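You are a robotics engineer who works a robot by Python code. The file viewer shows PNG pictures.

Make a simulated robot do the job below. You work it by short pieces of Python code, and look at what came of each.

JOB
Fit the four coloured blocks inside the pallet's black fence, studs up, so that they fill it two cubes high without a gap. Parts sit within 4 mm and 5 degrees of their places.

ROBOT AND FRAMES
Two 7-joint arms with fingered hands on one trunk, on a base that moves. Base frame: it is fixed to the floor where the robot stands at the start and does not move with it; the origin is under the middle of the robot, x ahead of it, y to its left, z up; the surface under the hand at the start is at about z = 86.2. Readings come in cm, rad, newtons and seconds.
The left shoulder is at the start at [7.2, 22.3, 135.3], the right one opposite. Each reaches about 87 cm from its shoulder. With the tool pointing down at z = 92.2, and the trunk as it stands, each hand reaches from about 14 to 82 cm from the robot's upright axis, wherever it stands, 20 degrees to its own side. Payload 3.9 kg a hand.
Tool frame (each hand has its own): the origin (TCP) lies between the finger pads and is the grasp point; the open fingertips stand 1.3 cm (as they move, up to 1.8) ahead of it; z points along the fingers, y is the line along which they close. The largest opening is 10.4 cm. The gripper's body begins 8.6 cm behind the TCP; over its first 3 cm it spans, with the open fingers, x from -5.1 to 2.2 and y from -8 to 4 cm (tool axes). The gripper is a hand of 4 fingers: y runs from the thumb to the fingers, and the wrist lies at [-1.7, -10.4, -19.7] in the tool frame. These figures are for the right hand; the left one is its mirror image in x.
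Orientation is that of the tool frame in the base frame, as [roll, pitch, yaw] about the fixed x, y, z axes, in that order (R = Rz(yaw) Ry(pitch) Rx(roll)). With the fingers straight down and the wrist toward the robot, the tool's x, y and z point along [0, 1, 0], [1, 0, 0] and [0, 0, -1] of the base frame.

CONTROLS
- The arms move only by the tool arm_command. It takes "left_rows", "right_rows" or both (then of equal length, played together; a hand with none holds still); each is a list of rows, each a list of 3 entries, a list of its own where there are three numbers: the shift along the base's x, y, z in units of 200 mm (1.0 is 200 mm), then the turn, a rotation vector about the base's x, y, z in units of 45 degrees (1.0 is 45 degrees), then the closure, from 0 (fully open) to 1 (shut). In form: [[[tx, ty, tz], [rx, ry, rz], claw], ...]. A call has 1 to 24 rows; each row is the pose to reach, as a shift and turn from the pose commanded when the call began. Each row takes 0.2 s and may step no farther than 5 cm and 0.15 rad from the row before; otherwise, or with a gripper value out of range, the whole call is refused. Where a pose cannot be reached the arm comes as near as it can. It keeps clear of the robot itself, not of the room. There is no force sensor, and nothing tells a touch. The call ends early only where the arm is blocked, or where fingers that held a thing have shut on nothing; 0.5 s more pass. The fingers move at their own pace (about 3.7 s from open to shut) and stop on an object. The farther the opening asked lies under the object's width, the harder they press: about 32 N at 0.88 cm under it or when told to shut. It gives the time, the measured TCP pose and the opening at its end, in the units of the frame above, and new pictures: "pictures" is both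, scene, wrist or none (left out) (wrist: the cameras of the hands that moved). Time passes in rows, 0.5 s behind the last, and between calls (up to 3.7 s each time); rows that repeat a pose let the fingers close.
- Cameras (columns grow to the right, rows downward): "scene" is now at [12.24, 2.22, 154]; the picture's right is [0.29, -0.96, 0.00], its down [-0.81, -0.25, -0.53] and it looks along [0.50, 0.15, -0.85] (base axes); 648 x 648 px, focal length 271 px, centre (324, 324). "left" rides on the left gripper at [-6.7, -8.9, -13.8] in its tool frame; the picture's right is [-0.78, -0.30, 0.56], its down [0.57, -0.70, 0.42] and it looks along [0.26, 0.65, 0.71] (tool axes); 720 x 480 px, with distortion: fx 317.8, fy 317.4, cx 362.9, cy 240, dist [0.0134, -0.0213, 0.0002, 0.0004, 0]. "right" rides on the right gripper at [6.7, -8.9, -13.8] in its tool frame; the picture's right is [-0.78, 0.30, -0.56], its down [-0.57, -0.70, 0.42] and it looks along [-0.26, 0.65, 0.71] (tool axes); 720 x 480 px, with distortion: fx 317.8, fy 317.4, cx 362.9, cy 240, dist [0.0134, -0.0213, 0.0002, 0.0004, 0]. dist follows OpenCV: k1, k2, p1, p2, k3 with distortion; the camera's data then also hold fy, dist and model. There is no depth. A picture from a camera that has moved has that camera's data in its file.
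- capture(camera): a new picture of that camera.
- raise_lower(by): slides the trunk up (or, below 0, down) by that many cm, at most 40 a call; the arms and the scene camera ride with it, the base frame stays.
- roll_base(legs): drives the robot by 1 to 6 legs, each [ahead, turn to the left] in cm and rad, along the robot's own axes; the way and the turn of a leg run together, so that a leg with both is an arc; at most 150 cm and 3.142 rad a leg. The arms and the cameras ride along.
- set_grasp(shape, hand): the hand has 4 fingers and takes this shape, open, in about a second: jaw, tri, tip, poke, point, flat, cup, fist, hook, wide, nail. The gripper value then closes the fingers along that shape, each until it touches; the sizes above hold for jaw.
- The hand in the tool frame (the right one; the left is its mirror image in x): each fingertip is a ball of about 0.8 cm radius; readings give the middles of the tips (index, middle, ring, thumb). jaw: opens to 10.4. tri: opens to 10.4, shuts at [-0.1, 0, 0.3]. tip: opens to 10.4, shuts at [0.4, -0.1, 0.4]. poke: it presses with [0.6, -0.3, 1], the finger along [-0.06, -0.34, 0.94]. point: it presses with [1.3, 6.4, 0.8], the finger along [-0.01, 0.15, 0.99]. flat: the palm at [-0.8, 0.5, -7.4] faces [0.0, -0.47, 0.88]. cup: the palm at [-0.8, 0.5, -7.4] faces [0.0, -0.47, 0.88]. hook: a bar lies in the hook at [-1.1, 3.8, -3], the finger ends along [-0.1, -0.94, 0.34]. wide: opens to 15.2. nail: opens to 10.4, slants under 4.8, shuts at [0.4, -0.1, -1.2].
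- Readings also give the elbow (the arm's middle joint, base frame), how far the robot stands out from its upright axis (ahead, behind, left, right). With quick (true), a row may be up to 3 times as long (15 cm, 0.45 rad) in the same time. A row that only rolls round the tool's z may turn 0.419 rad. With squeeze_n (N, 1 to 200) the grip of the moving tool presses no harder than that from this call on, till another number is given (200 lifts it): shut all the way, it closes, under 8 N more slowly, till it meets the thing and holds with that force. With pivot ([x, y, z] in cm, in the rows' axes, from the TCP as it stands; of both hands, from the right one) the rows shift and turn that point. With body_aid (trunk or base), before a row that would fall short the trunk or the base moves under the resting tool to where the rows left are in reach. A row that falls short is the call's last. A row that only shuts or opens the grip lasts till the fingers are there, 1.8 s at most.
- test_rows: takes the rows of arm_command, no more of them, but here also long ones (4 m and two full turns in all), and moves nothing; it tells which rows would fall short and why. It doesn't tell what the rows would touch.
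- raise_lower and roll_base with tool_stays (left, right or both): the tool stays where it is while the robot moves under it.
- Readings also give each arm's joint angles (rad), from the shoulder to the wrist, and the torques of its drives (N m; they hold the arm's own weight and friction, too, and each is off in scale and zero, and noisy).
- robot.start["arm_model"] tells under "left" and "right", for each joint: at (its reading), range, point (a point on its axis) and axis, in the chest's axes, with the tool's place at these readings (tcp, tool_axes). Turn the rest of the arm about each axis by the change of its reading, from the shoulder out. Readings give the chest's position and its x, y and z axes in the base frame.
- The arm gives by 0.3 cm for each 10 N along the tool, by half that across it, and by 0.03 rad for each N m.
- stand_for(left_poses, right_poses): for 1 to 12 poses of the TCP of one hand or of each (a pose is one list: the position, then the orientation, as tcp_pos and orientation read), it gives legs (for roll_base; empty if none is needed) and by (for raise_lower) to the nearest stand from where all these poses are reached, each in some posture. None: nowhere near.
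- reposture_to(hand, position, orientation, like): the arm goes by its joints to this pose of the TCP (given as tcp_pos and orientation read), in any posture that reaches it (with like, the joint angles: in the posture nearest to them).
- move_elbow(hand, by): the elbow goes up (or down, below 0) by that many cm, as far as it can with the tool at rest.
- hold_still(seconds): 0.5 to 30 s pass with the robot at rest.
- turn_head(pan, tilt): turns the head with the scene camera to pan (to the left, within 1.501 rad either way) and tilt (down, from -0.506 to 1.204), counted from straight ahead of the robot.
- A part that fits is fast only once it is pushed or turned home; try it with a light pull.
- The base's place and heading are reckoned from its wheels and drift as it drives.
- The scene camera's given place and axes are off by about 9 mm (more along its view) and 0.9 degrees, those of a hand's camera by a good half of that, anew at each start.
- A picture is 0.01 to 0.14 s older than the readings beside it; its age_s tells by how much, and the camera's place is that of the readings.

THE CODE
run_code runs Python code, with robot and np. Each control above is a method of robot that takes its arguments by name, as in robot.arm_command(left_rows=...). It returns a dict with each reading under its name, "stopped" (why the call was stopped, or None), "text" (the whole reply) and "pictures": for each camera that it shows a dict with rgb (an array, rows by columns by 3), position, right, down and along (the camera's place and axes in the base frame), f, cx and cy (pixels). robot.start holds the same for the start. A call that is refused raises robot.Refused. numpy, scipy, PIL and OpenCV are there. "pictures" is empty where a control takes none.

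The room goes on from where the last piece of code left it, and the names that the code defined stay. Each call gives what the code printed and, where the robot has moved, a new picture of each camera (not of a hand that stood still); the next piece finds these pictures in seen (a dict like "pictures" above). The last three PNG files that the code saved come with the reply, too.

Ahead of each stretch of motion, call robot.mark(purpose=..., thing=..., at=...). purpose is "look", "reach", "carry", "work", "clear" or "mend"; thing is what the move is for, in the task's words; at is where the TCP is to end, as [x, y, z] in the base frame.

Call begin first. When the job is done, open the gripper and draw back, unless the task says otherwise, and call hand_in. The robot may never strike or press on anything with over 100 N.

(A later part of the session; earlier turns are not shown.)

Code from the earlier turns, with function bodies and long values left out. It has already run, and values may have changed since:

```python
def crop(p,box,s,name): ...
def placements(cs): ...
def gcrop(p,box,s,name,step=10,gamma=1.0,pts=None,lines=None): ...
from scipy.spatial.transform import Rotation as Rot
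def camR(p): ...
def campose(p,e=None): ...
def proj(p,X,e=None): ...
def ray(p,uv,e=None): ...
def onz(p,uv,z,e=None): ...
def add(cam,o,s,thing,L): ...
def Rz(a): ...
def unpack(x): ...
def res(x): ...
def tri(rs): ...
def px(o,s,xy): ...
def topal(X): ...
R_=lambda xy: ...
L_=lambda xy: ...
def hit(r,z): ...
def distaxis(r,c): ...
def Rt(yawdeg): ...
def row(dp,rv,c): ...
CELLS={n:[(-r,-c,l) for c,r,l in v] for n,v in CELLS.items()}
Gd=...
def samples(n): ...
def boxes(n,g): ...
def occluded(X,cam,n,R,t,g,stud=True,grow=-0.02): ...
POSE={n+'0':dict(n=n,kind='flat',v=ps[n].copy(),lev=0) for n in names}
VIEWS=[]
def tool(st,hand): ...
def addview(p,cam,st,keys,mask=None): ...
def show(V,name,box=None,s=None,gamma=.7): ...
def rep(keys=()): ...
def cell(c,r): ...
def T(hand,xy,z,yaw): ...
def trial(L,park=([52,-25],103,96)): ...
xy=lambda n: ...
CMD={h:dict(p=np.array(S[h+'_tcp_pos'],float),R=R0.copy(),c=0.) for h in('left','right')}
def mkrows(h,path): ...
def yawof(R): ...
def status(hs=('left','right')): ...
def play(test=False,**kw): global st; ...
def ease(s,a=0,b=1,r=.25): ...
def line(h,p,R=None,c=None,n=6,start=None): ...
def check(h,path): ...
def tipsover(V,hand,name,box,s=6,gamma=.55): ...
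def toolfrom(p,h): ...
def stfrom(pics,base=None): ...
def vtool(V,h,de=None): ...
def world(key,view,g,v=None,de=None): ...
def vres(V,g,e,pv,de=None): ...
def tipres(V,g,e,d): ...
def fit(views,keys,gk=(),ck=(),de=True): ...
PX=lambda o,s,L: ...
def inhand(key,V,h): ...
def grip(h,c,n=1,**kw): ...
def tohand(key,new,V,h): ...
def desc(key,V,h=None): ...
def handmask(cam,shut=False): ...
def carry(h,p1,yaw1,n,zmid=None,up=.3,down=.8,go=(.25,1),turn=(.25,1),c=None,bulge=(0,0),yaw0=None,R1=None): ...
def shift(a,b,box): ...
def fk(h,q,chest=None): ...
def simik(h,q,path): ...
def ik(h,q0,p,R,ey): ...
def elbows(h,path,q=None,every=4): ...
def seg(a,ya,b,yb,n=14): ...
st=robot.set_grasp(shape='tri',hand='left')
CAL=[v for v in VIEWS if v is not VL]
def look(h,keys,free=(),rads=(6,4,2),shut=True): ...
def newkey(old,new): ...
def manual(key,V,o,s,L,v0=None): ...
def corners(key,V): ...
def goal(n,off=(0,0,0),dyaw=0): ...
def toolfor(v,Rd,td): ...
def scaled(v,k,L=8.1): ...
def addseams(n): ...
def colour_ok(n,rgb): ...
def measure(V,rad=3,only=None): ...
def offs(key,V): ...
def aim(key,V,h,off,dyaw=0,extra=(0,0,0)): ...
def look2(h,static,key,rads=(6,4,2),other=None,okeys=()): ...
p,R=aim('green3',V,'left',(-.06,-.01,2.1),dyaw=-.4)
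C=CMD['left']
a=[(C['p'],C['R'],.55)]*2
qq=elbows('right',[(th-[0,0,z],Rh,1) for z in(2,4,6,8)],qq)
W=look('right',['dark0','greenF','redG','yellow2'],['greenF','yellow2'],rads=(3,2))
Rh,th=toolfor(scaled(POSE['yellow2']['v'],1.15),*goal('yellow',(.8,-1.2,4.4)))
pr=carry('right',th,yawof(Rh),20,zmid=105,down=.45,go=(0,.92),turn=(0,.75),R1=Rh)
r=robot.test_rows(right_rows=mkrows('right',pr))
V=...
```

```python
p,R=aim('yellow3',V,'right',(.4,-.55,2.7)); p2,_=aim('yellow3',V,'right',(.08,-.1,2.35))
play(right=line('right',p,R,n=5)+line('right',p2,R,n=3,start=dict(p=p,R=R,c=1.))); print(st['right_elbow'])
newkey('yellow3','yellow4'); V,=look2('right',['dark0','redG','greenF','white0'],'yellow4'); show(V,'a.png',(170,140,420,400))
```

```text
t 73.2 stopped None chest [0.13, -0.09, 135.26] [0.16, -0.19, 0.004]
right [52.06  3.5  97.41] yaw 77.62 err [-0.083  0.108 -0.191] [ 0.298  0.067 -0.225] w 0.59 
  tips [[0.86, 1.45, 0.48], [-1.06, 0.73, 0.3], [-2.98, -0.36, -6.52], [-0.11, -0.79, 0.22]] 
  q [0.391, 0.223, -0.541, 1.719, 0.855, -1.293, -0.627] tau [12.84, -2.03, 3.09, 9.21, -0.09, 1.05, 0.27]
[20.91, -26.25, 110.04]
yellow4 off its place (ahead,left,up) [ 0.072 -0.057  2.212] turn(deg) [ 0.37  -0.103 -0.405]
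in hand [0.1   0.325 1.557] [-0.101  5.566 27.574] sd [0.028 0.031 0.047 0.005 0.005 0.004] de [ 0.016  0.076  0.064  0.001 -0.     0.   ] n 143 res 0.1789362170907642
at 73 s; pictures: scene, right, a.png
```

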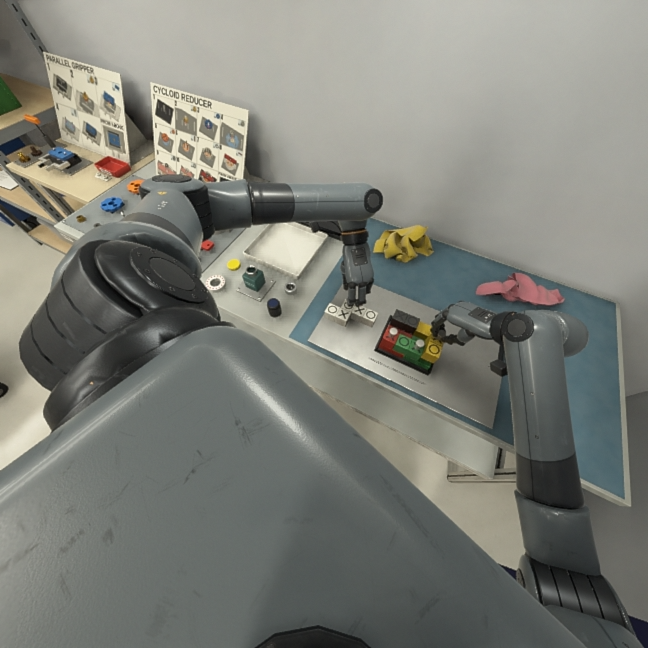

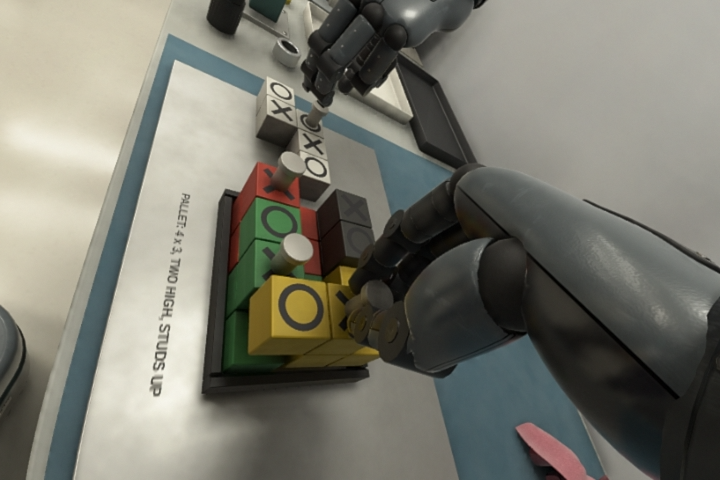

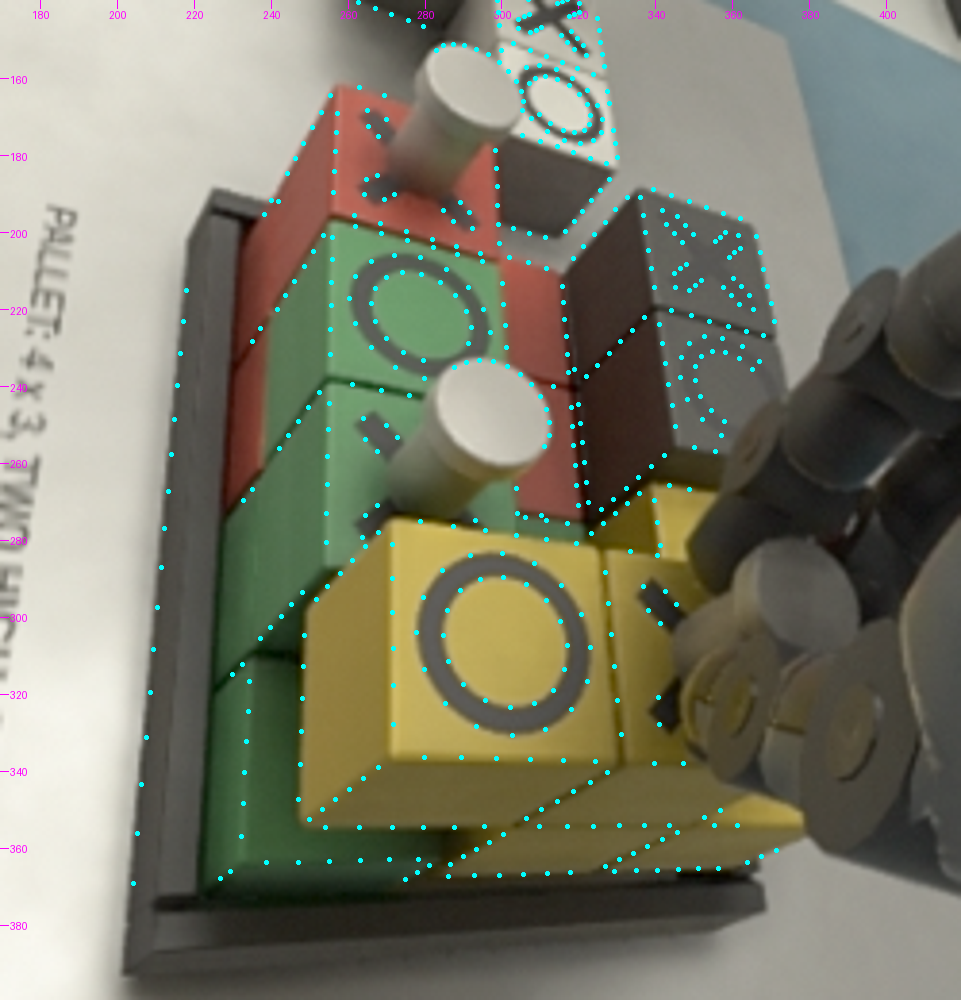

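```python
p,R=aim('yellow4',V,'right',(.02,-.05,-0.02))
play(right=line('right',p,R,n=8)); print(st['right_elbow'])
newkey('yellow4','yellow5'); V,=look2('right',['dark0','redG','greenF','white0'],'yellow5'); show(V,'a.png',(170,120,420,400))
```

```text
t 75.0 stopped None chest [0.13, -0.08, 135.26] [0.16, -0.19, 0.004]
right [52.08  3.46 95.33] yaw 78.20 err [-0.014  0.019 -0.042] [ 0.153  0.065 -0.055] w 0.59 
  tips [[0.86, 1.45, 0.48], [-1.06, 0.73, 0.3], [-2.98, -0.36, -6.52], [-0.11, -0.79, 0.22]] 
  q [0.386, 0.22, -0.559, 1.672, 0.853, -1.255, -0.661] tau [13.54, -2.43, 2.94, 9.34, 0.01, 0.98, 0.23]
[20.67, -26.29, 109.91]
yellow5 off its place (ahead,left,up) [ 0.052 -0.092  0.079] turn(deg) [0.059 0.015 0.111]
in hand [0.105 0.312 1.551] [-0.012  5.422 27.585] sd [0.037 0.041 0.05  0.006 0.005 0.005] de [-0.041  0.073  0.067 -0.    -0.001 -0.   ] n 115 res 0.2014216576886865
at 75 s; pictures: scene, right, a.png
```

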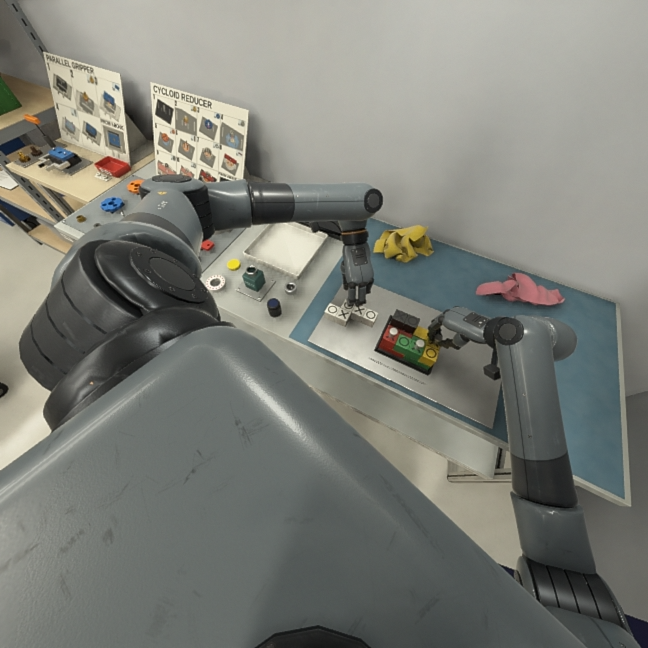

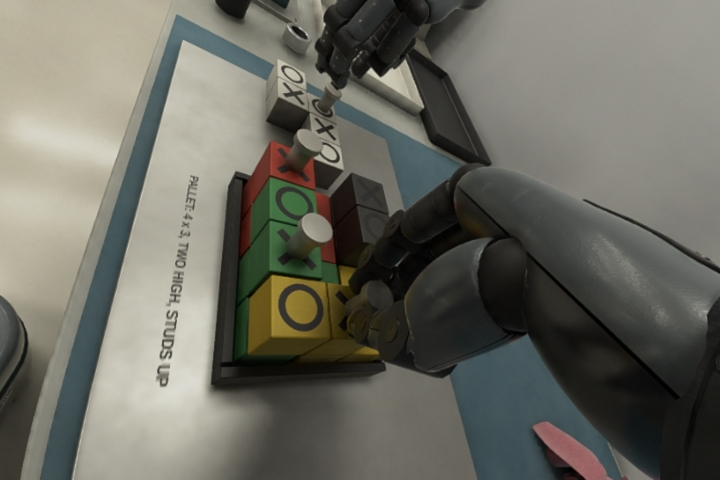

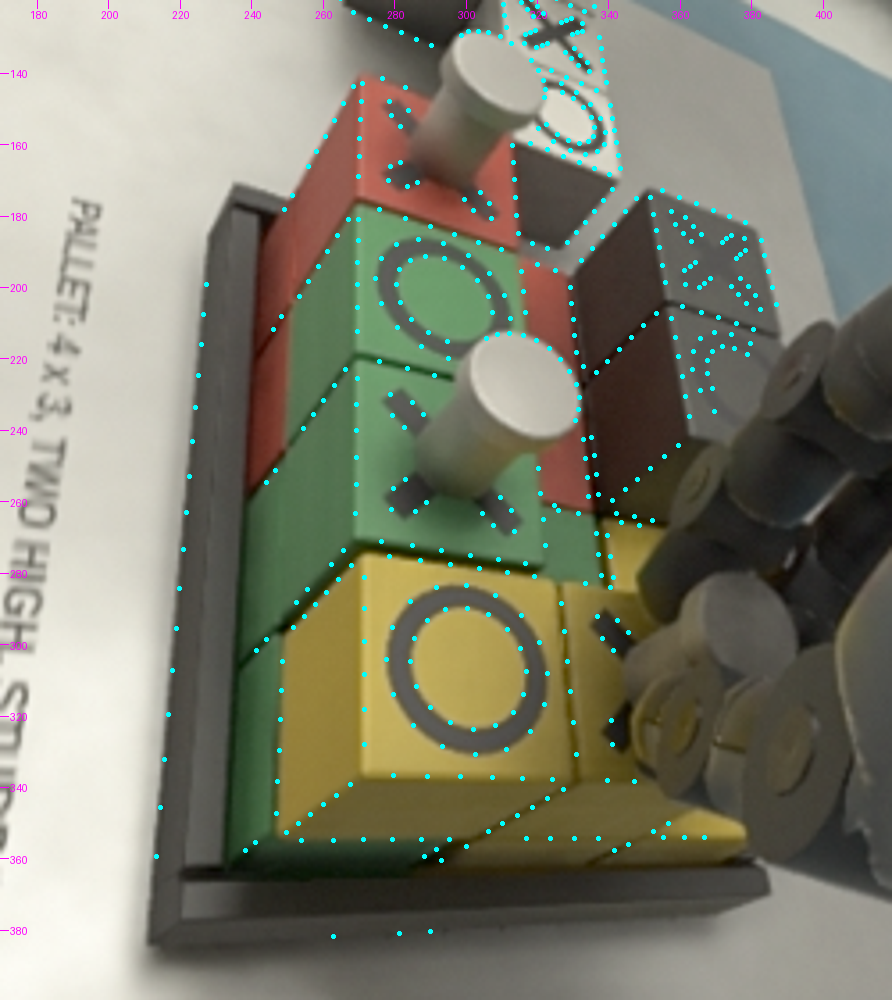

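```python
C=CMD['right']; p=C['p']+[-.02,0,-.08]
robot.mark(purpose='clear',thing='yellow block',at=[68,-22,102])
a=[(p,C['R'],1.)]+[(p,C['R'],.64)]*2
play(right=a+line('right',np.r_[p[:2],100.5],c=.64,n=6,start=dict(p=p,R=C['R'],c=.64))); print(st['right_elbow'])
POSE['yellowF']=dict(n='yellow',kind='flat',lev=0,v=np.r_[cell(3,1),POSE['dark0']['v'][2]+np.pi/2])
KF=['dark0','redG','greenF','yellowF']
VA=look('right',KF+['white0'],KF[1:],rads=(4,2,2),shut=False)
for k in KF[1:]: offs(k,VA)
show(VA,'a.png',(170,140,420,420))
q=np.array(st['right_joint angles'])
for P,yw,ey in [([68,-22,102],85,-24)]:
    q1,c=ik('right',q,np.array(P),Rt(yw),ey); print(P,yw,q1,c)
    for s in np.linspace(0,1,7):
        R,t,pts,_=fk('right',q+(q1-q)*s); print('  ',t,'tilt %.1f yaw %.0f'%(np.degrees(np.arccos(-R[2,2].clip(-1,1))),yawof(R)),'elbow',pts[3],'fore',pts[4],'wrist',pts[5])
```

```text
t 78.1 stopped None chest [0.1, -0.08, 135.26] [0.16, -0.19, 0.004]
right [ 51.98   3.44 100.55] yaw 78.21 err [-0.094 -0.001  0.05 ] [ 0.242 -0.071 -0.055] w 3.84 
  tips [[0.86, 2.61, 0.37], [-1.03, 2.71, 0.45], [-3.01, -0.71, -5.44], [-0.1, -2.73, 0.27]] 
  q [0.421, 0.237, -0.531, 1.778, 0.867, -1.353, -0.576] tau [12.57, -0.81, 3.29, 7.45, -0.08, 0.82, 0.16]
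[21.88, -26.44, 110.31]
de [ 0.025  0.009  0.062 -0.    -0.    -0.001] tool [ 52.094   3.415 100.458] res 0.17448867630899995 {'redG': array([0.017, 0.027, 0.007]), 'greenF': array([0.018, 0.02 , 0.004]), 'yellowF': array([0.017, 0.021, 0.004])} {'dark0': 146, 'redG': 77, 'greenF': 117, 'yellowF': 137, 'white0': 286}
redG foot [46.117 12.874 86.906] yaw -165.23 lean(deg) [0. 0.] ('in hand', array([7.779, 7.357, 7.493]))
greenF foot [47.901  6.326 86.906] yaw -164.61 lean(deg) [0. 0.] ('in hand', array([4.703, 1.337, 6.91 ]))
yellowF foot [52.095  3.967 86.906] yaw 104.99 lean(deg) [0. 0.] ('in hand', array([ 0.116, -0.115,  6.773]))
redG off its place (ahead,left,up) [0.042 0.029 0.   ] turn(deg) [ 0.     0.    -0.946]
greenF off its place (ahead,left,up) [-0.015  0.043  0.   ] turn(deg) [ 0.     0.    -0.324]
yellowF off its place (ahead,left,up) [-0.016  0.036  0.   ] turn(deg) [ 0.     0.    -0.732]
[68, -22, 102] 85 [ 1.02   0.202  0.355  0.693  0.598 -1.695 -1.507] 2.3636137313576202e-23
   [ 51.968   3.495 100.606] tilt 5.5 yaw 78 elbow [ 21.948 -26.467 110.479] fore [ 30.953 -19.884 112.312] wrist [ 51.107  -8.857 119.172]
   [ 59.211  -3.562 100.71 ] tilt 4.8 yaw 76 elbow [ 24.745 -26.176 112.185] fore [ 34.77  -21.199 113.773] wrist [ 56.627 -13.852 120.343]
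   [ 64.264 -10.339 101.318] tilt 7.9 yaw 74 elbow [ 27.302 -25.834 114.134] fore [ 38.036 -22.546 115.457] wrist [ 60.954 -19.074 121.585]
   [ 67.283 -16.077 101.896] tilt 9.1 yaw 74 elbow [ 29.599 -25.444 116.289] fore [ 40.738 -23.76  117.215] wrist [ 64.122 -24.029 122.506]
   [ 68.633 -20.166 102.162] tilt 8.1 yaw 75 elbow [ 31.623 -25.007 118.612] fore [ 42.917 -24.68  118.941] wrist [ 66.307 -28.217 122.845]
   [ 68.747 -22.196 102.117] tilt 5.0 yaw 79 elbow [ 33.367 -24.526 121.066] fore [ 44.644 -25.158 120.585] wrist [ 67.77  -31.181 122.521]
   [ 68. -22. 102.] tilt 0.0 yaw 85 elbow [ 34.831 -24.    123.616] fore [ 45.99  -25.081 122.167] wrist [ 68.767 -32.548 121.651]
at 78 s; pictures: scene, right, a.png
```

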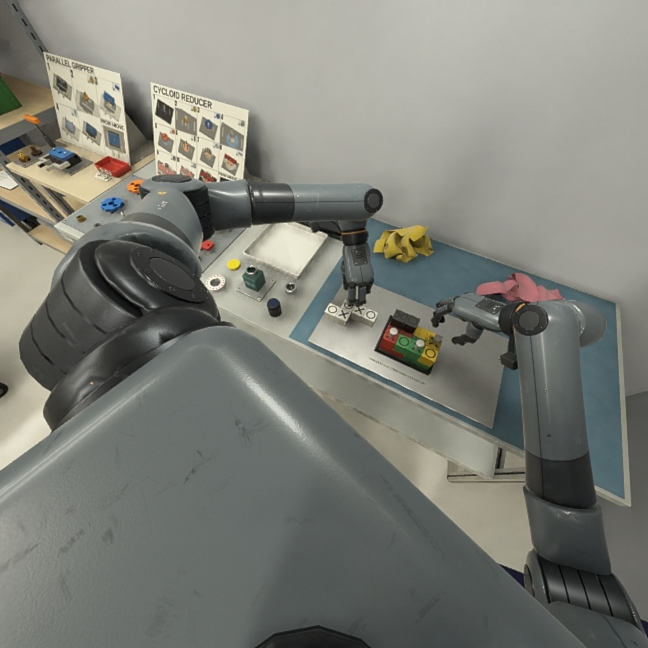

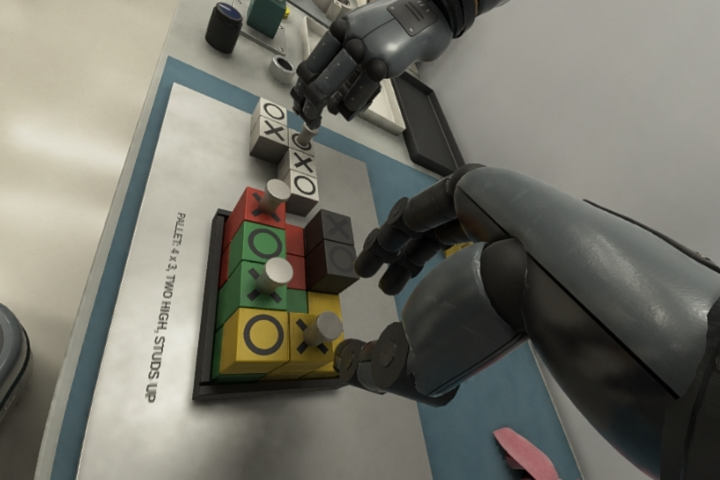

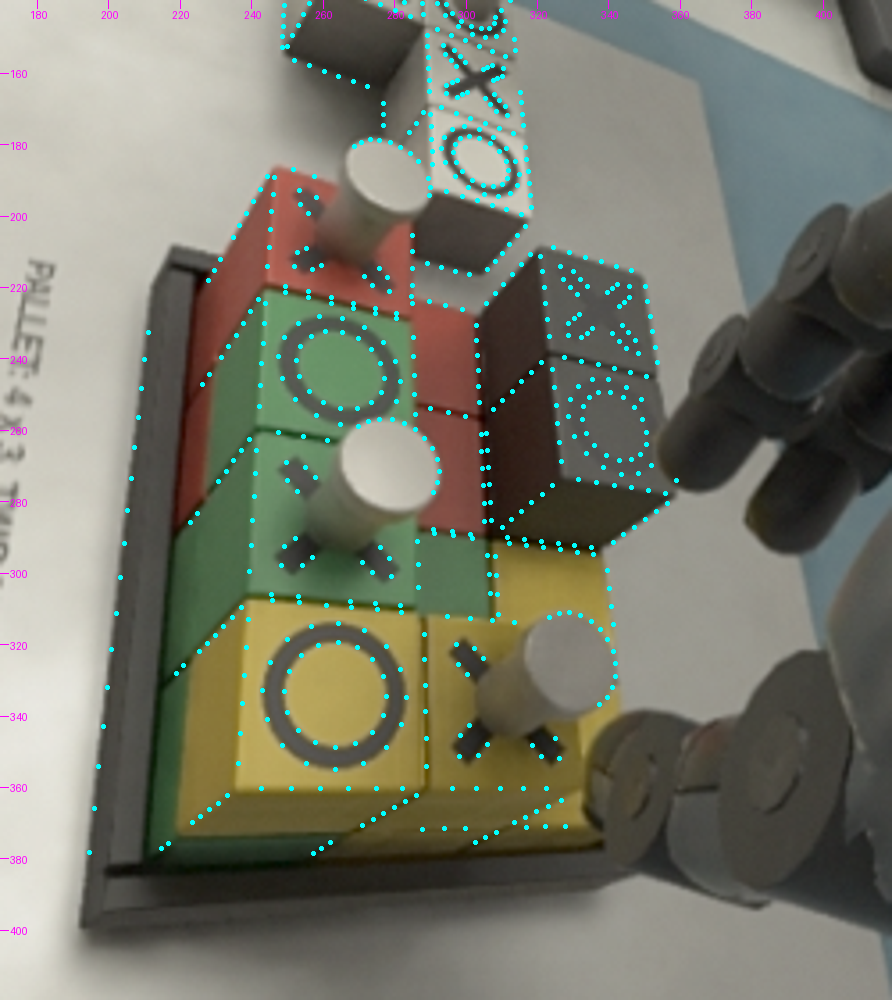

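```python
P=np.array([68,-22,102.])
st=robot.reposture_to(hand='right',position=list(map(float,P)),orientation=list(map(float,Rot.from_matrix(Rt(85)).as_euler('xyz'))),like=list(map(float,q1)))
CMD['right']=dict(p=P,R=Rt(85),c=.64); status(['right']); print(st['right_elbow'])
VB=look('right',KF+['white0'],KF[1:],rads=(4,2),shut=False)
VC=look('left',['white0'],[],rads=(4,2),shut=False); print('white in hand',inhand('white0',VC,'left'))
show(VB,'a.png')
for yw in (59,52):
  for tilt in (8,16):
    vv=np.array([.3,.2,-5.0,0,0,np.radians(15.75+180-yw)]); vv[4]=np.radians(tilt); vv[0]-=4.7*np.sin(vv[4])
    Rh,th=toolfor(vv,*goal('white',(0,0,7)))
    pl=[(CMD['left']['p']-[0,0,3.6],CMD['left']['R'],1)]+carry('left',th,yawof(Rh),16,zmid=th[2],up=.3,go=(.15,1),turn=(.1,1),R1=Rh)+[(th-[0,0,z],Rh,1) for z in (2,4,7)]
    print(yw,tilt,th,robot.test_rows(left_rows=mkrows('left',pl))['text'].split('left fingertips')[0])
```

```text
t 80.2 stopped None chest [0.11, -0.09, 135.27] [0.16, -0.19, 0.004]
right [ 67.99 -21.85 101.96] yaw 85.27 err [-0.01  0.15 -0.04] [0.22  0.154 0.267] w 3.84 
  tips [[0.89, 2.7, 0.37], [-1.03, 2.71, 0.45], [-3.01, -0.71, -5.44], [-0.1, -2.73, 0.27]] 
  q [1.016, 0.216, 0.316, 0.695, 0.642, -1.693, -1.496] tau [19.36, 6.41, -1.4, 8.88, 0.07, 0.23, 0.28]
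[34.71, -24.24, 123.57]
de [ 0.004 -0.032  0.06   0.001 -0.001 -0.   ] tool [ 68.11  -21.987 101.916] res 0.15229199998021134 {'redG': array([0.17 , 0.415, 0.148]), 'greenF': array([0.033, 0.053, 0.013]), 'yellowF': array([0.022, 0.038, 0.006])} {'dark0': 121, 'redG': 4, 'greenF': 31, 'yellowF': 152, 'white0': 45}
redG foot [46.073 12.779 86.906] yaw -164.43 lean(deg) [0. 0.] ('in hand', array([24.862, 32.766,  8.369]))
greenF foot [47.892  6.314 86.906] yaw -164.18 lean(deg) [0. 0.] ('in hand', array([22.507, 26.477,  8.342]))
yellowF foot [52.075  3.97  86.906] yaw 105.12 lean(deg) [0. 0.] ('in hand', array([18.142, 24.491,  8.329]))
de [ 0.013 -0.033 -0.03  -0.001  0.002 -0.   ] tool [47.521 28.168 95.609] res 0.15534869254519204 {} {'white0': 195}
white in hand [0.282 0.138 5.303]
59 8 [ 51.193   6.811 102.306] every row is in reach

59 16 [ 51.154   6.746 102.386] every row is in reach

52 8 [ 51.144   6.815 102.306] every row is in reach

52 16 [ 51.097   6.755 102.386] every row is in reach
at 80 s; pictures: scene, right, a.png
```

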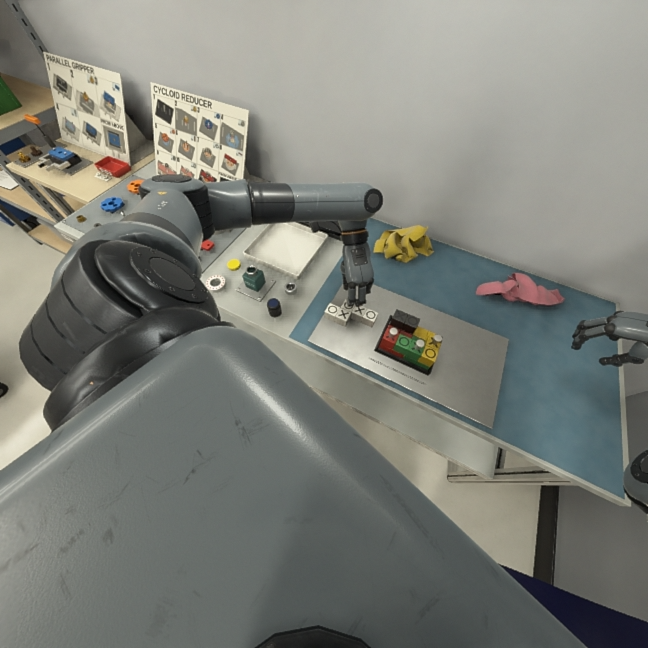

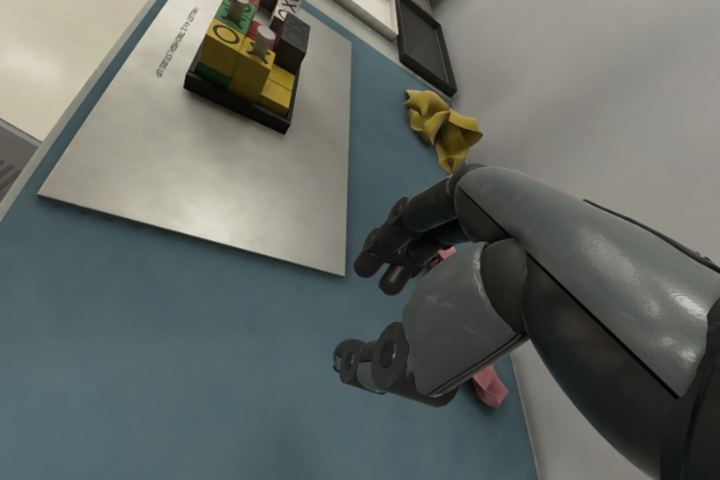

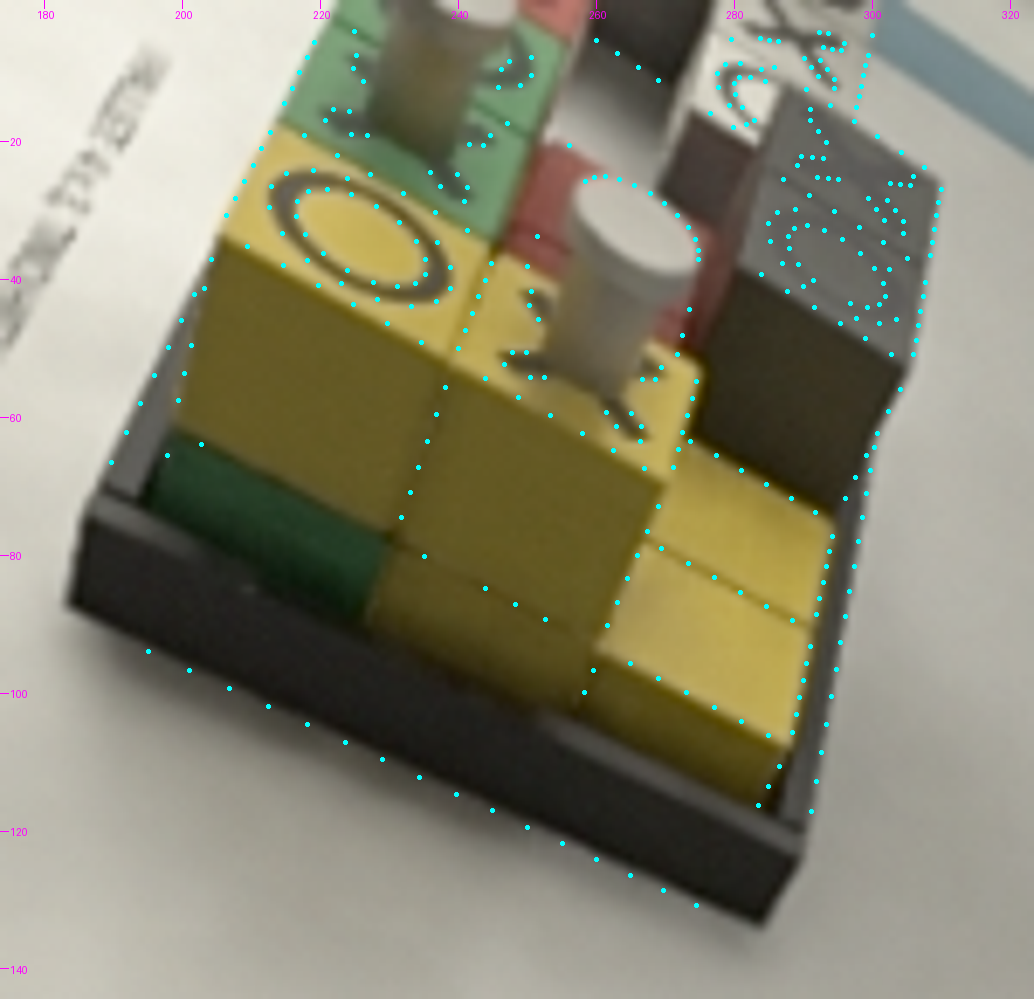

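```python
robot.mark(purpose='reach',thing='white block',at=[float(CMD['left']['p'][0]),float(CMD['left']['p'][1]),92.0])
p=CMD['left']['p']+[.03,.03,-3.66]; R=CMD['left']['R']
play(left=line('left',p,c=.68,n=5)+[(p,R,.68)]+[(p,R,1.0)]*2,squeeze_n=19)
tohand('white0','white1',VC,'left'); POSE['white1']['v'][2]+=3.66
V=look('left',['white1'],['white1']); show(V,'a.png',(300,200,540,420))
```

```text
t 83.6 stopped None chest [0.11, -0.08, 135.27] [0.16, -0.19, 0.004]
left [47.64 28.38 91.89] yaw -121.17 err [ 0.025  0.101 -0.05 ] [ 0.119  0.263 -0.169] w 0.59 
  tips [[-0.71, 0.69, 0.28], [1.11, 0.97, 0.44], [3.09, -0.63, -6.15], [0.03, -1.2, 0.15]] 
  q [0.593, 1.044, -0.833, 1.506, 1.836, -1.431, -1.751] tau [10.85, 12.86, 12.26, 2.32, 0.12, -0.15, 0.11]
de [ 0.02  -0.042 -0.036 -0.001  0.001  0.   ] tool [47.695 28.347 91.848] res 0.15968294776484793 {'white1': array([0.034, 0.027, 0.044, 0.008, 0.007, 0.004])} {'white1': 142}
white1 foot [47.99  28.118 86.86 ] yaw 14.19 lean(deg) [-0.3   -0.269] ('in hand', array([0.372, 0.061, 1.586]))
at 84 s; pictures: scene, left, a.png
```

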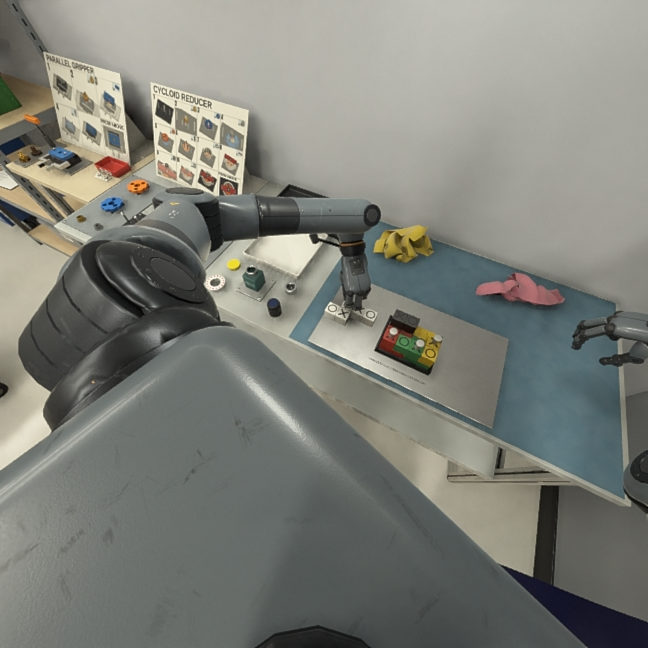

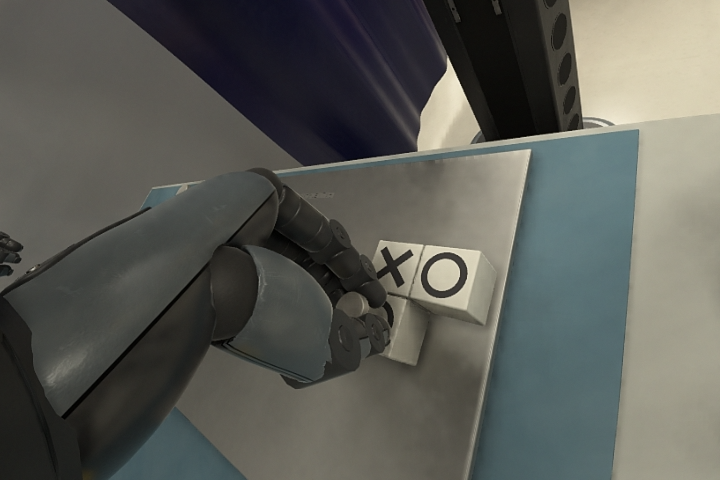

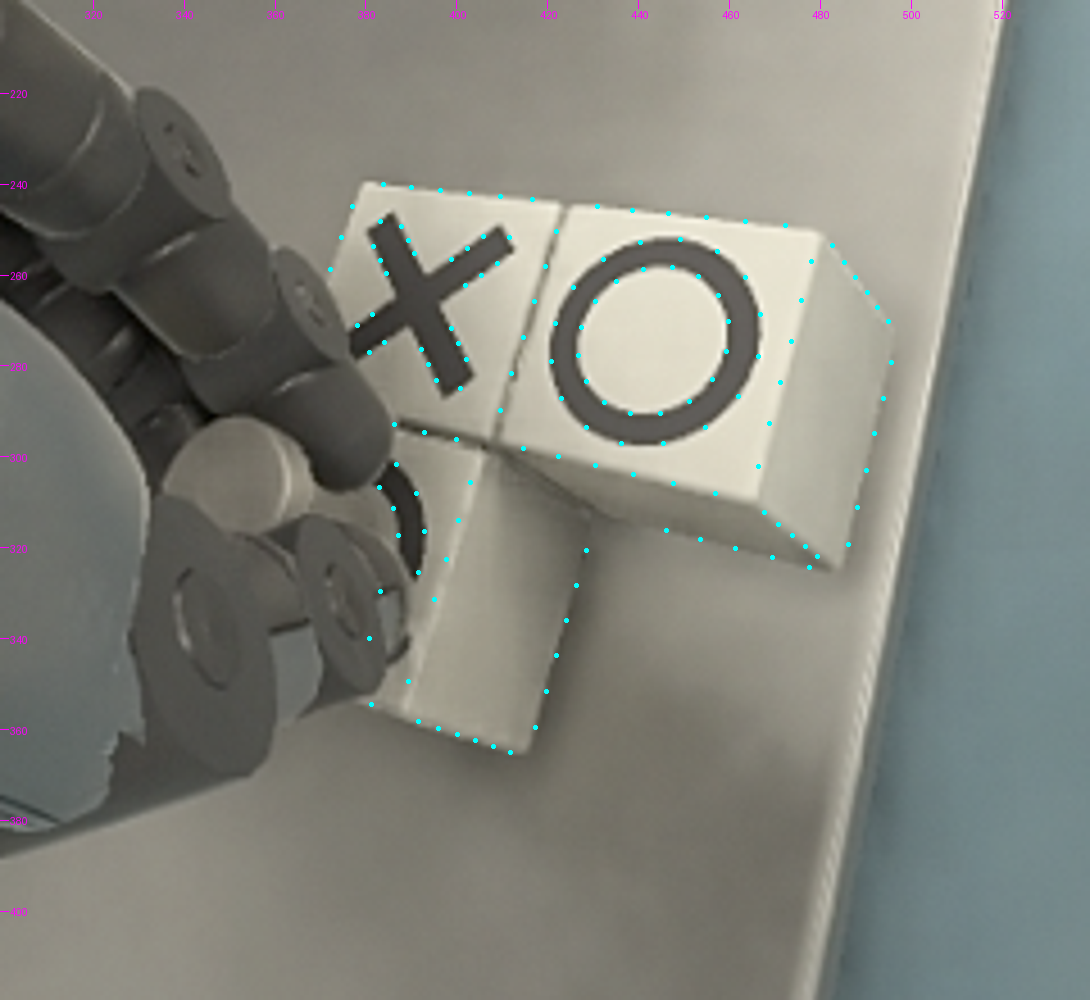

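```python
robot.mark(purpose='carry',thing='white block',at=[*map(float,cell(2,1)),95.3])
play(left=line('left',CMD['left']['p']+[0,0,3.0],n=6))
newkey('white1','white2')
V=look('left',['white2'],['white2'],rads=(8,6,4,2)); show(V,'a.png',(300,200,540,420)); print('lowest',corners('white2',V)[:,2].min())
```

```text
t 85.4 stopped None chest [0.14, -0.07, 135.27] [0.16, -0.19, 0.004]
left [47.63 28.26 95.04] yaw -121.17 err [ 0.015 -0.019  0.1  ] [ 0.177  0.228 -0.169] w 0.49 
  tips [[-0.72, 0.76, 0.34], [1.14, 1.06, 0.44], [3.04, -0.4, -6.53], [-0.17, -1.16, 0.21]] 
  q [0.597, 1.096, -0.798, 1.583, 1.864, -1.456, -1.7] tau [10.5, 13.59, 13.09, 2.42, 0.24, -0.15, 0.16]
de [-0.079  0.002 -0.054  0.     0.001 -0.001] tool [47.566 28.278 94.933] res 0.1428947712422282 {'white2': array([0.046, 0.023, 0.06 , 0.007, 0.007, 0.005])} {'white2': 138}
white2 foot [47.988 28.358 89.908] yaw 14.89 lean(deg) [-2.16  -4.964] ('in hand', array([0.367, 0.032, 1.639]))
lowest 89.19028609660691
at 85 s; pictures: scene, left, a.png
```

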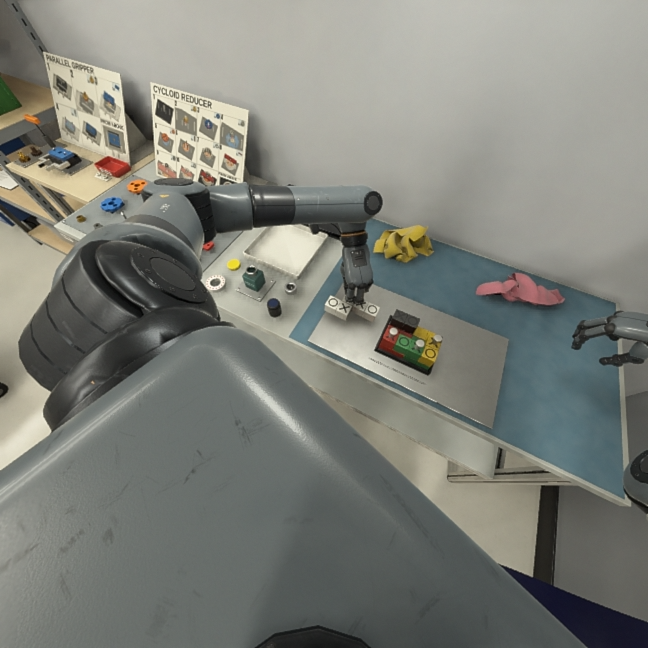

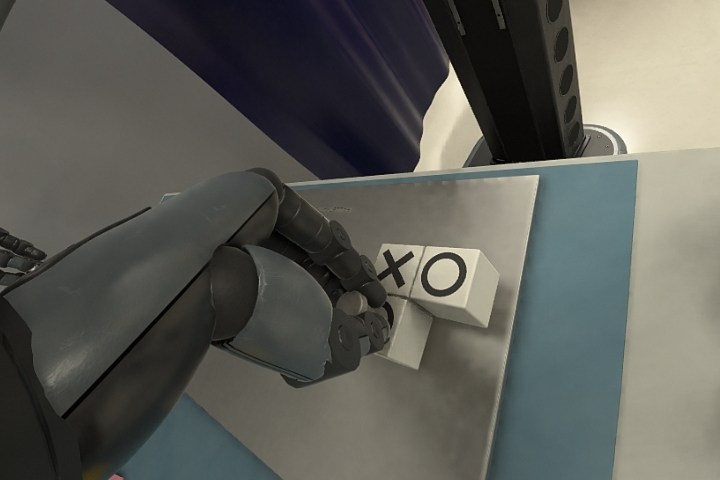

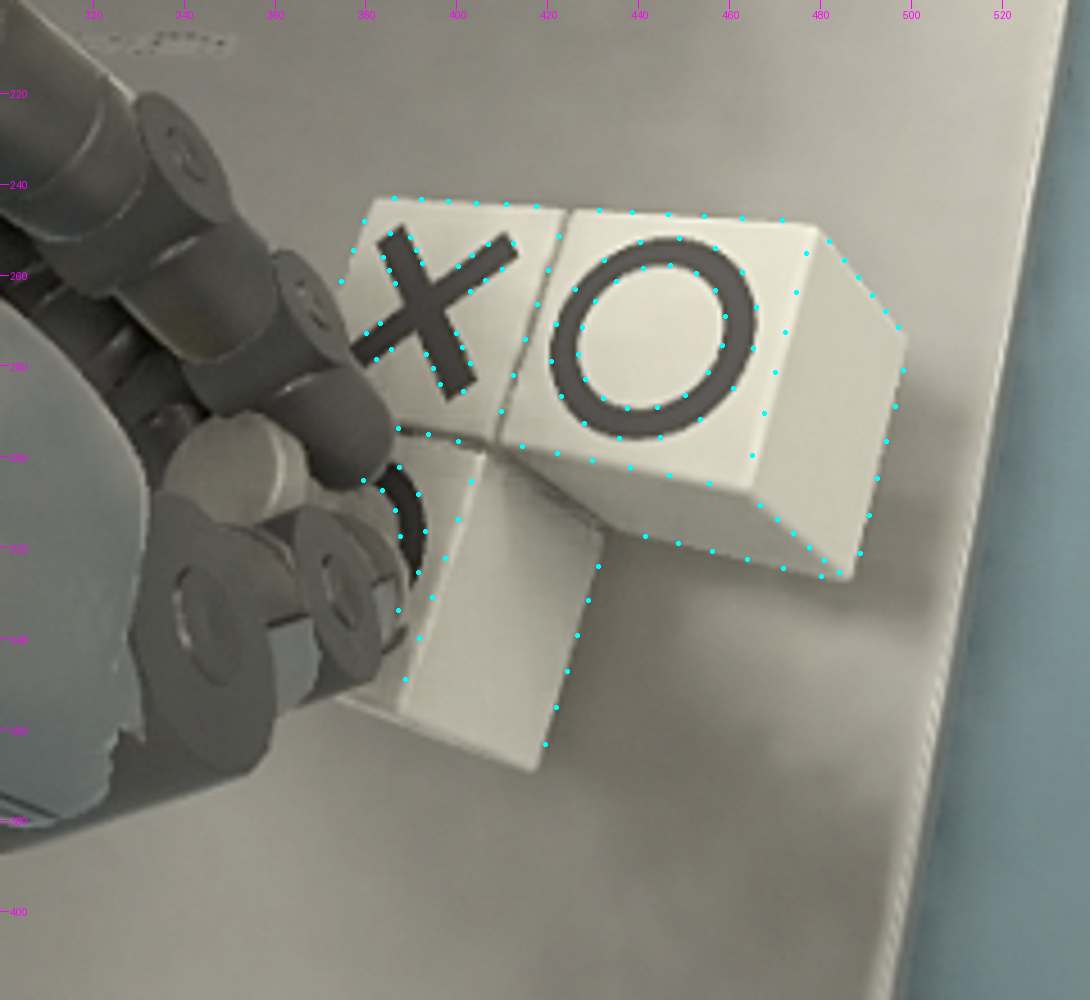

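```python
Rh,th=toolfor(scaled(POSE['white2']['v'],1.1,4.7),*goal('white',(0,0,6.7))); print(th,yawof(Rh))
pl=carry('left',th,yawof(Rh),32,zmid=102.8,up=.3,down=.85,go=(.22,.97),turn=(.05,.95),R1=Rh); check('left',pl)
r=robot.test_rows(left_rows=mkrows('left',pl[1::2]+[(th-[0,0,6.7],Rh,1)])); print(r['text'])
if 'every row' in r['text']:
    play(left=pl); print(st['left_elbow'])
    fit([VA,VB],KF[1:])
    newkey('white2','white3'); V,W=look2('left',KF,'white3',other='right'); show(V,'a.png',(300,180,560,440)); show(W,'b.png',(170,0,330,140))
```

```text
[ 51.434   6.853 102.029] 59.50798707386341
left 32 max step 1.2091119887199535 0.12439695141934308
every row is in reach
left fingertips at the last pose, as now bent (base frame): [[52.5, 7.2, 95.0], [51.1, 8.3, 95.1], [48.4, 7.4, 101.8], [51.0, 5.8, 95.1]]
t 92.7 stopped None chest [0.15, -0.09, 135.24] [0.16, -0.19, 0.004]
left [ 51.39   6.71 101.9 ] yaw 59.50 err [-0.044 -0.143 -0.129] [-0.041 -0.211 -0.029] w 0.49 
  tips [[-0.73, 0.69, 0.44], [1.07, 0.96, 0.39], [3.04, -0.4, -6.53], [-0.07, -1.13, 0.19]] 
  q [0.342, -0.073, -0.698, 1.59, -0.621, -2.005, 1.576] tau [9.16, -7.19, 2.24, 6.6, -1.31, 0.02, 0.14]
[18.57, 17.58, 108.77]
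white3 off its place (ahead,left,up) [-0.004 -0.257  6.597] turn(deg) [-1.514 -0.4    0.734]
in hand [ 0.345 -0.044  1.608] [ -1.777   6.803 137.012] sd [0.035 0.018 0.042 0.006 0.006 0.004] de [ 0.102  0.009 -0.06  -0.     0.    -0.   ] n 135 res 0.20823889402210885
at 93 s; pictures: scene, left, a.png, b.png
```

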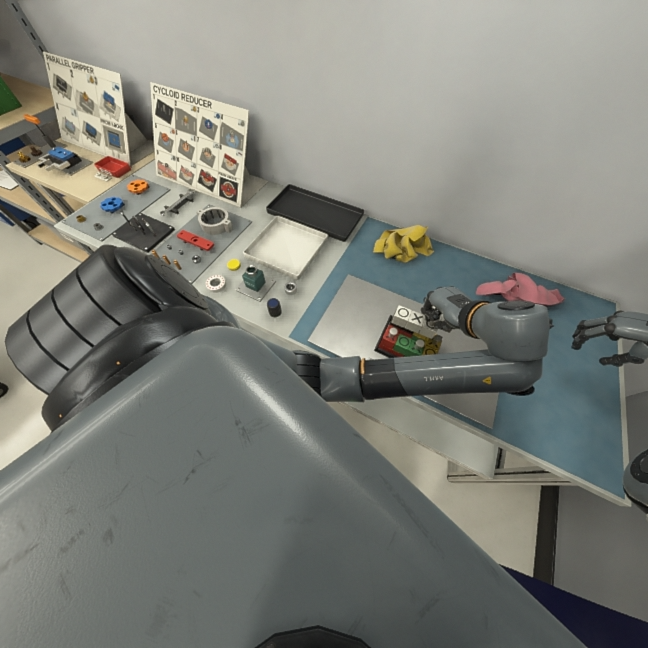

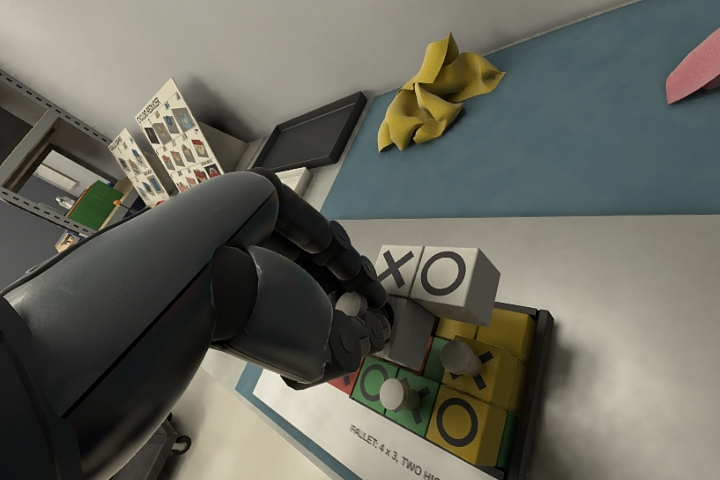

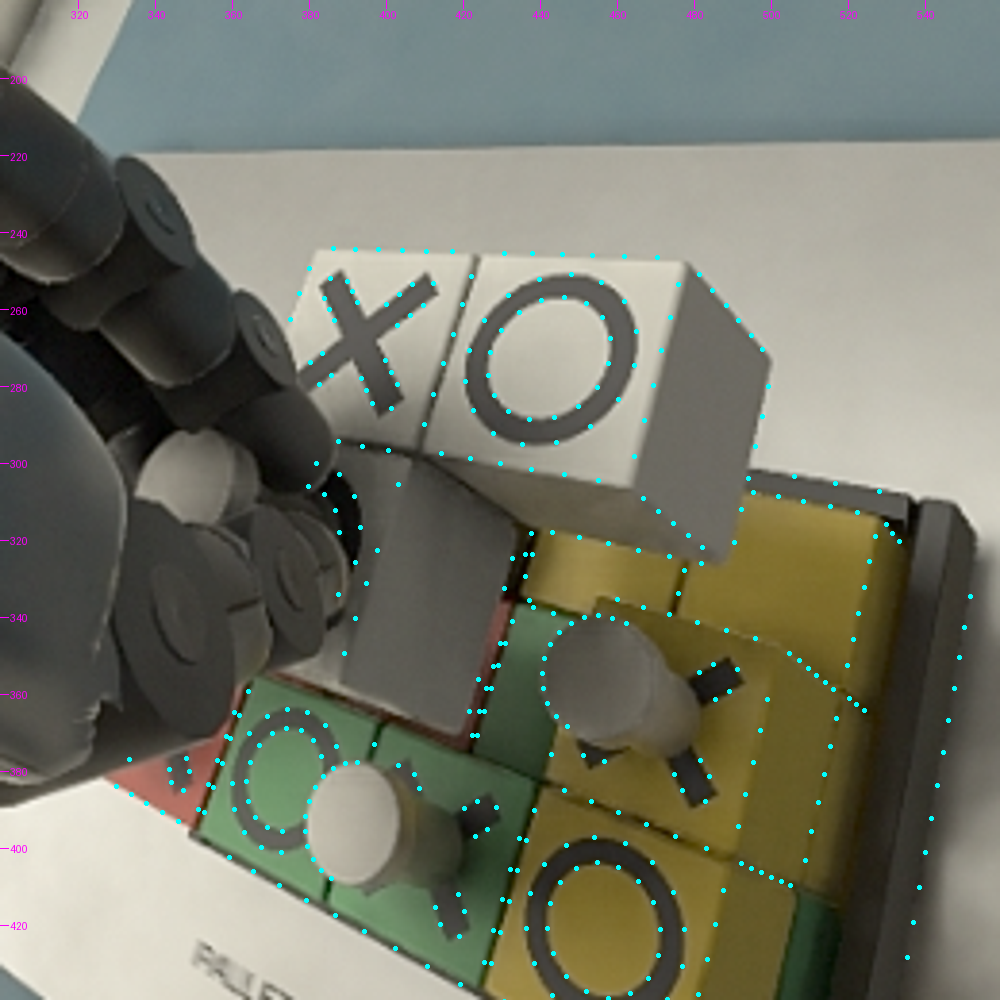

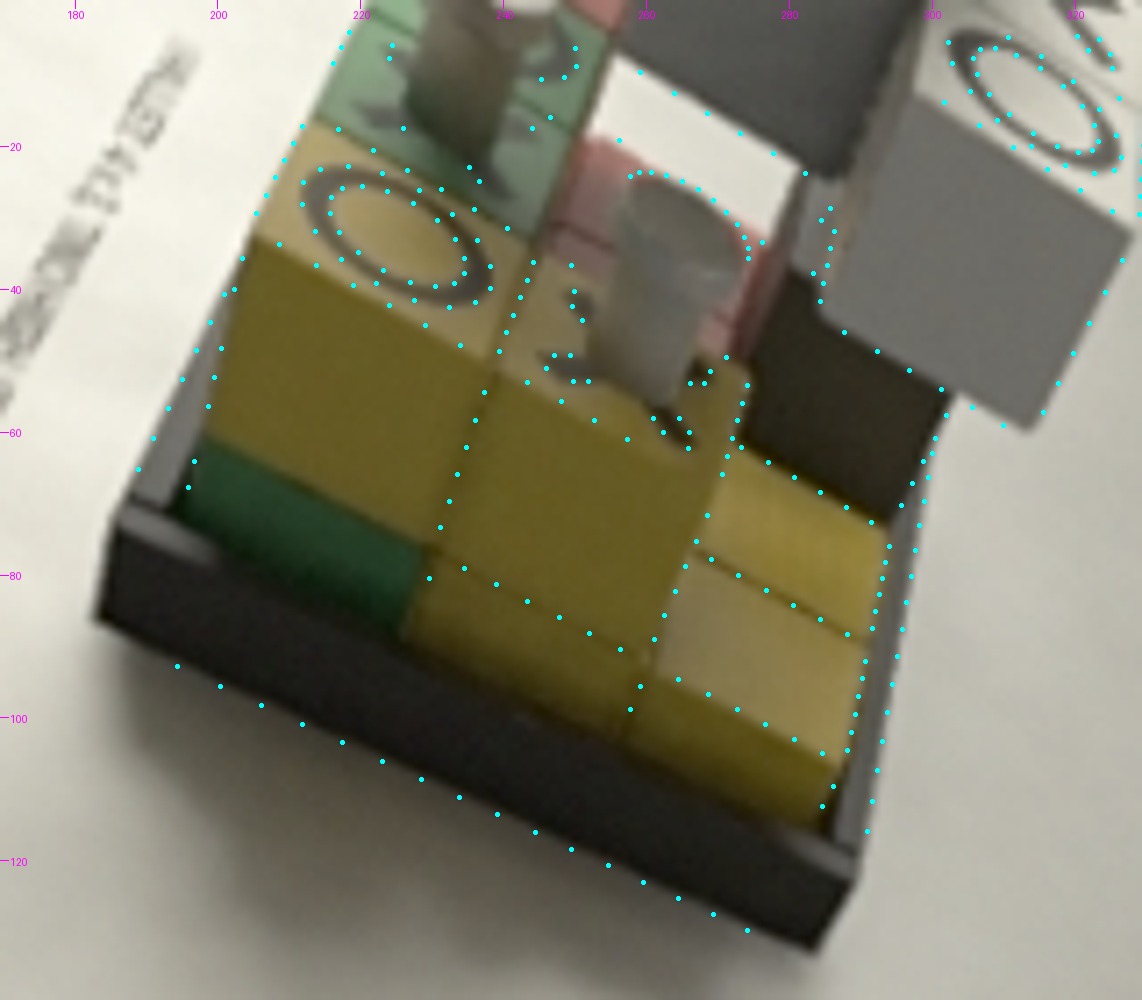

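```python
import time; t0=time.time()
recent=[v for v in VIEWS if v['cam']!='scene' and v.get('pair') is None and any(k in v['keys'] for k in('yellow3','yellow4','yellow5','green2','green4','red3','red5'))]+[VA,VB,VC,V]
allv=recent+[v for v in CAL if v['cam']!='scene']
for v in allv: measure(v,2)
keys=sorted({k for v in allv for k in v['keys']})
sd=fit(allv,keys,['z0','g','fx0','fx1','fy0','fy1','fw','fh'],['left','right']); rep(KF); print(time.time()-t0,{k:sd[1][k] for k in KF})
measure(W,2); fit([V,W],['white3'])
for k in KF[1:]+['white3']: offs(k,V)
def clear(x,half=1.64):
    Rd,td=goal('white',(x[0],x[1],0),x[2]); out=[]
    for key in KF:
        R,t=world(key,V,Gd)
        for c in CELLS[POSE[key]['n']]:
            if c[2]!=1: continue
            cn=(R@np.array([c[0],c[1],0])*3.4+t)[:2]
            for w in CELLS['white']:
                cw=(Rd@np.array(w)*3.4+td)[:2]; d=cw-cn
                if np.linalg.norm(d)<3.9:
                    ax=[s*R[:2,i] for i in(0,1) for s in(1,-1)]; n=max(ax,key=lambda a:a@d)
                    cs=[cw+Rd[:2,:2]@[sx*half,sy*half] for sx in(1,-1) for sy in(1,-1)]
                    out.append(min((q-cn)@n for q in cs)-half)
    return np.array(out)
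from scipy.optimize import minimize
b=minimize(lambda x:np.log(np.exp(-clear(x)*80).sum()),[0,0,0],method='Nelder-Mead',options=dict(initial_simplex=[[0,0,0],[.05,0,0],[0,.05,0],[0,0,.5]])); best=b.x; print(best,clear(best))
```

```text
{'a': 3.4, 'h': 3.4, 'z0': 86.916, 'sh': 2.5, 'g': 0.071, 'ro': 1.303, 'ri': 0.932, 'xl': 1.497, 'xw': 0.244, 'hr': 0.898, 'fx0': -8.543, 'fx1': 1.788, 'fy0': -11.988, 'fy1': 1.756, 'fh': 1.968, 'fw': 0.753, 'tr': 0.764, 'td': 0.026}
{'scene': array([ 0.497, -0.189, -0.546,  0.002,  0.018, -0.01 ]), 'left': array([-0.013, -0.437,  0.219, -0.006, -0.007,  0.008]), 'right': array([-0.217, -0.328, -0.001, -0.002,  0.004,  0.004])}
dark0 [52.585 14.69   0.275] 15.74
redG [46.049 12.899  3.396] 194.59
greenF [47.833  6.332  3.41 ] 195.38
yellowF [52.022  3.968  1.832] 104.96
31.7834951877594 {'dark0': array([0.017, 0.016, 0.001]), 'redG': array([0.017, 0.018, 0.003]), 'greenF': array([0.018, 0.018, 0.002]), 'yellowF': array([0.019, 0.018, 0.003])}
redG off its place (ahead,left,up) [0.023 0.049 0.   ] turn(deg) [ 0.    0.   -1.15]
greenF off its place (ahead,left,up) [-0.041  0.044  0.   ] turn(deg) [ 0.    0.   -0.36]
yellowF off its place (ahead,left,up) [-0.05   0.033  0.   ] turn(deg) [ 0.     0.    -0.782]
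white3 off its place (ahead,left,up) [-0.022 -0.261  6.624] turn(deg) [-1.436 -0.253  0.766]
[-0.023  0.028 -0.35 ] [0.092 0.113 0.103 0.092 0.138 0.137 0.103 0.114]
at 93 s; pictures: none, as the robot has not moved
```

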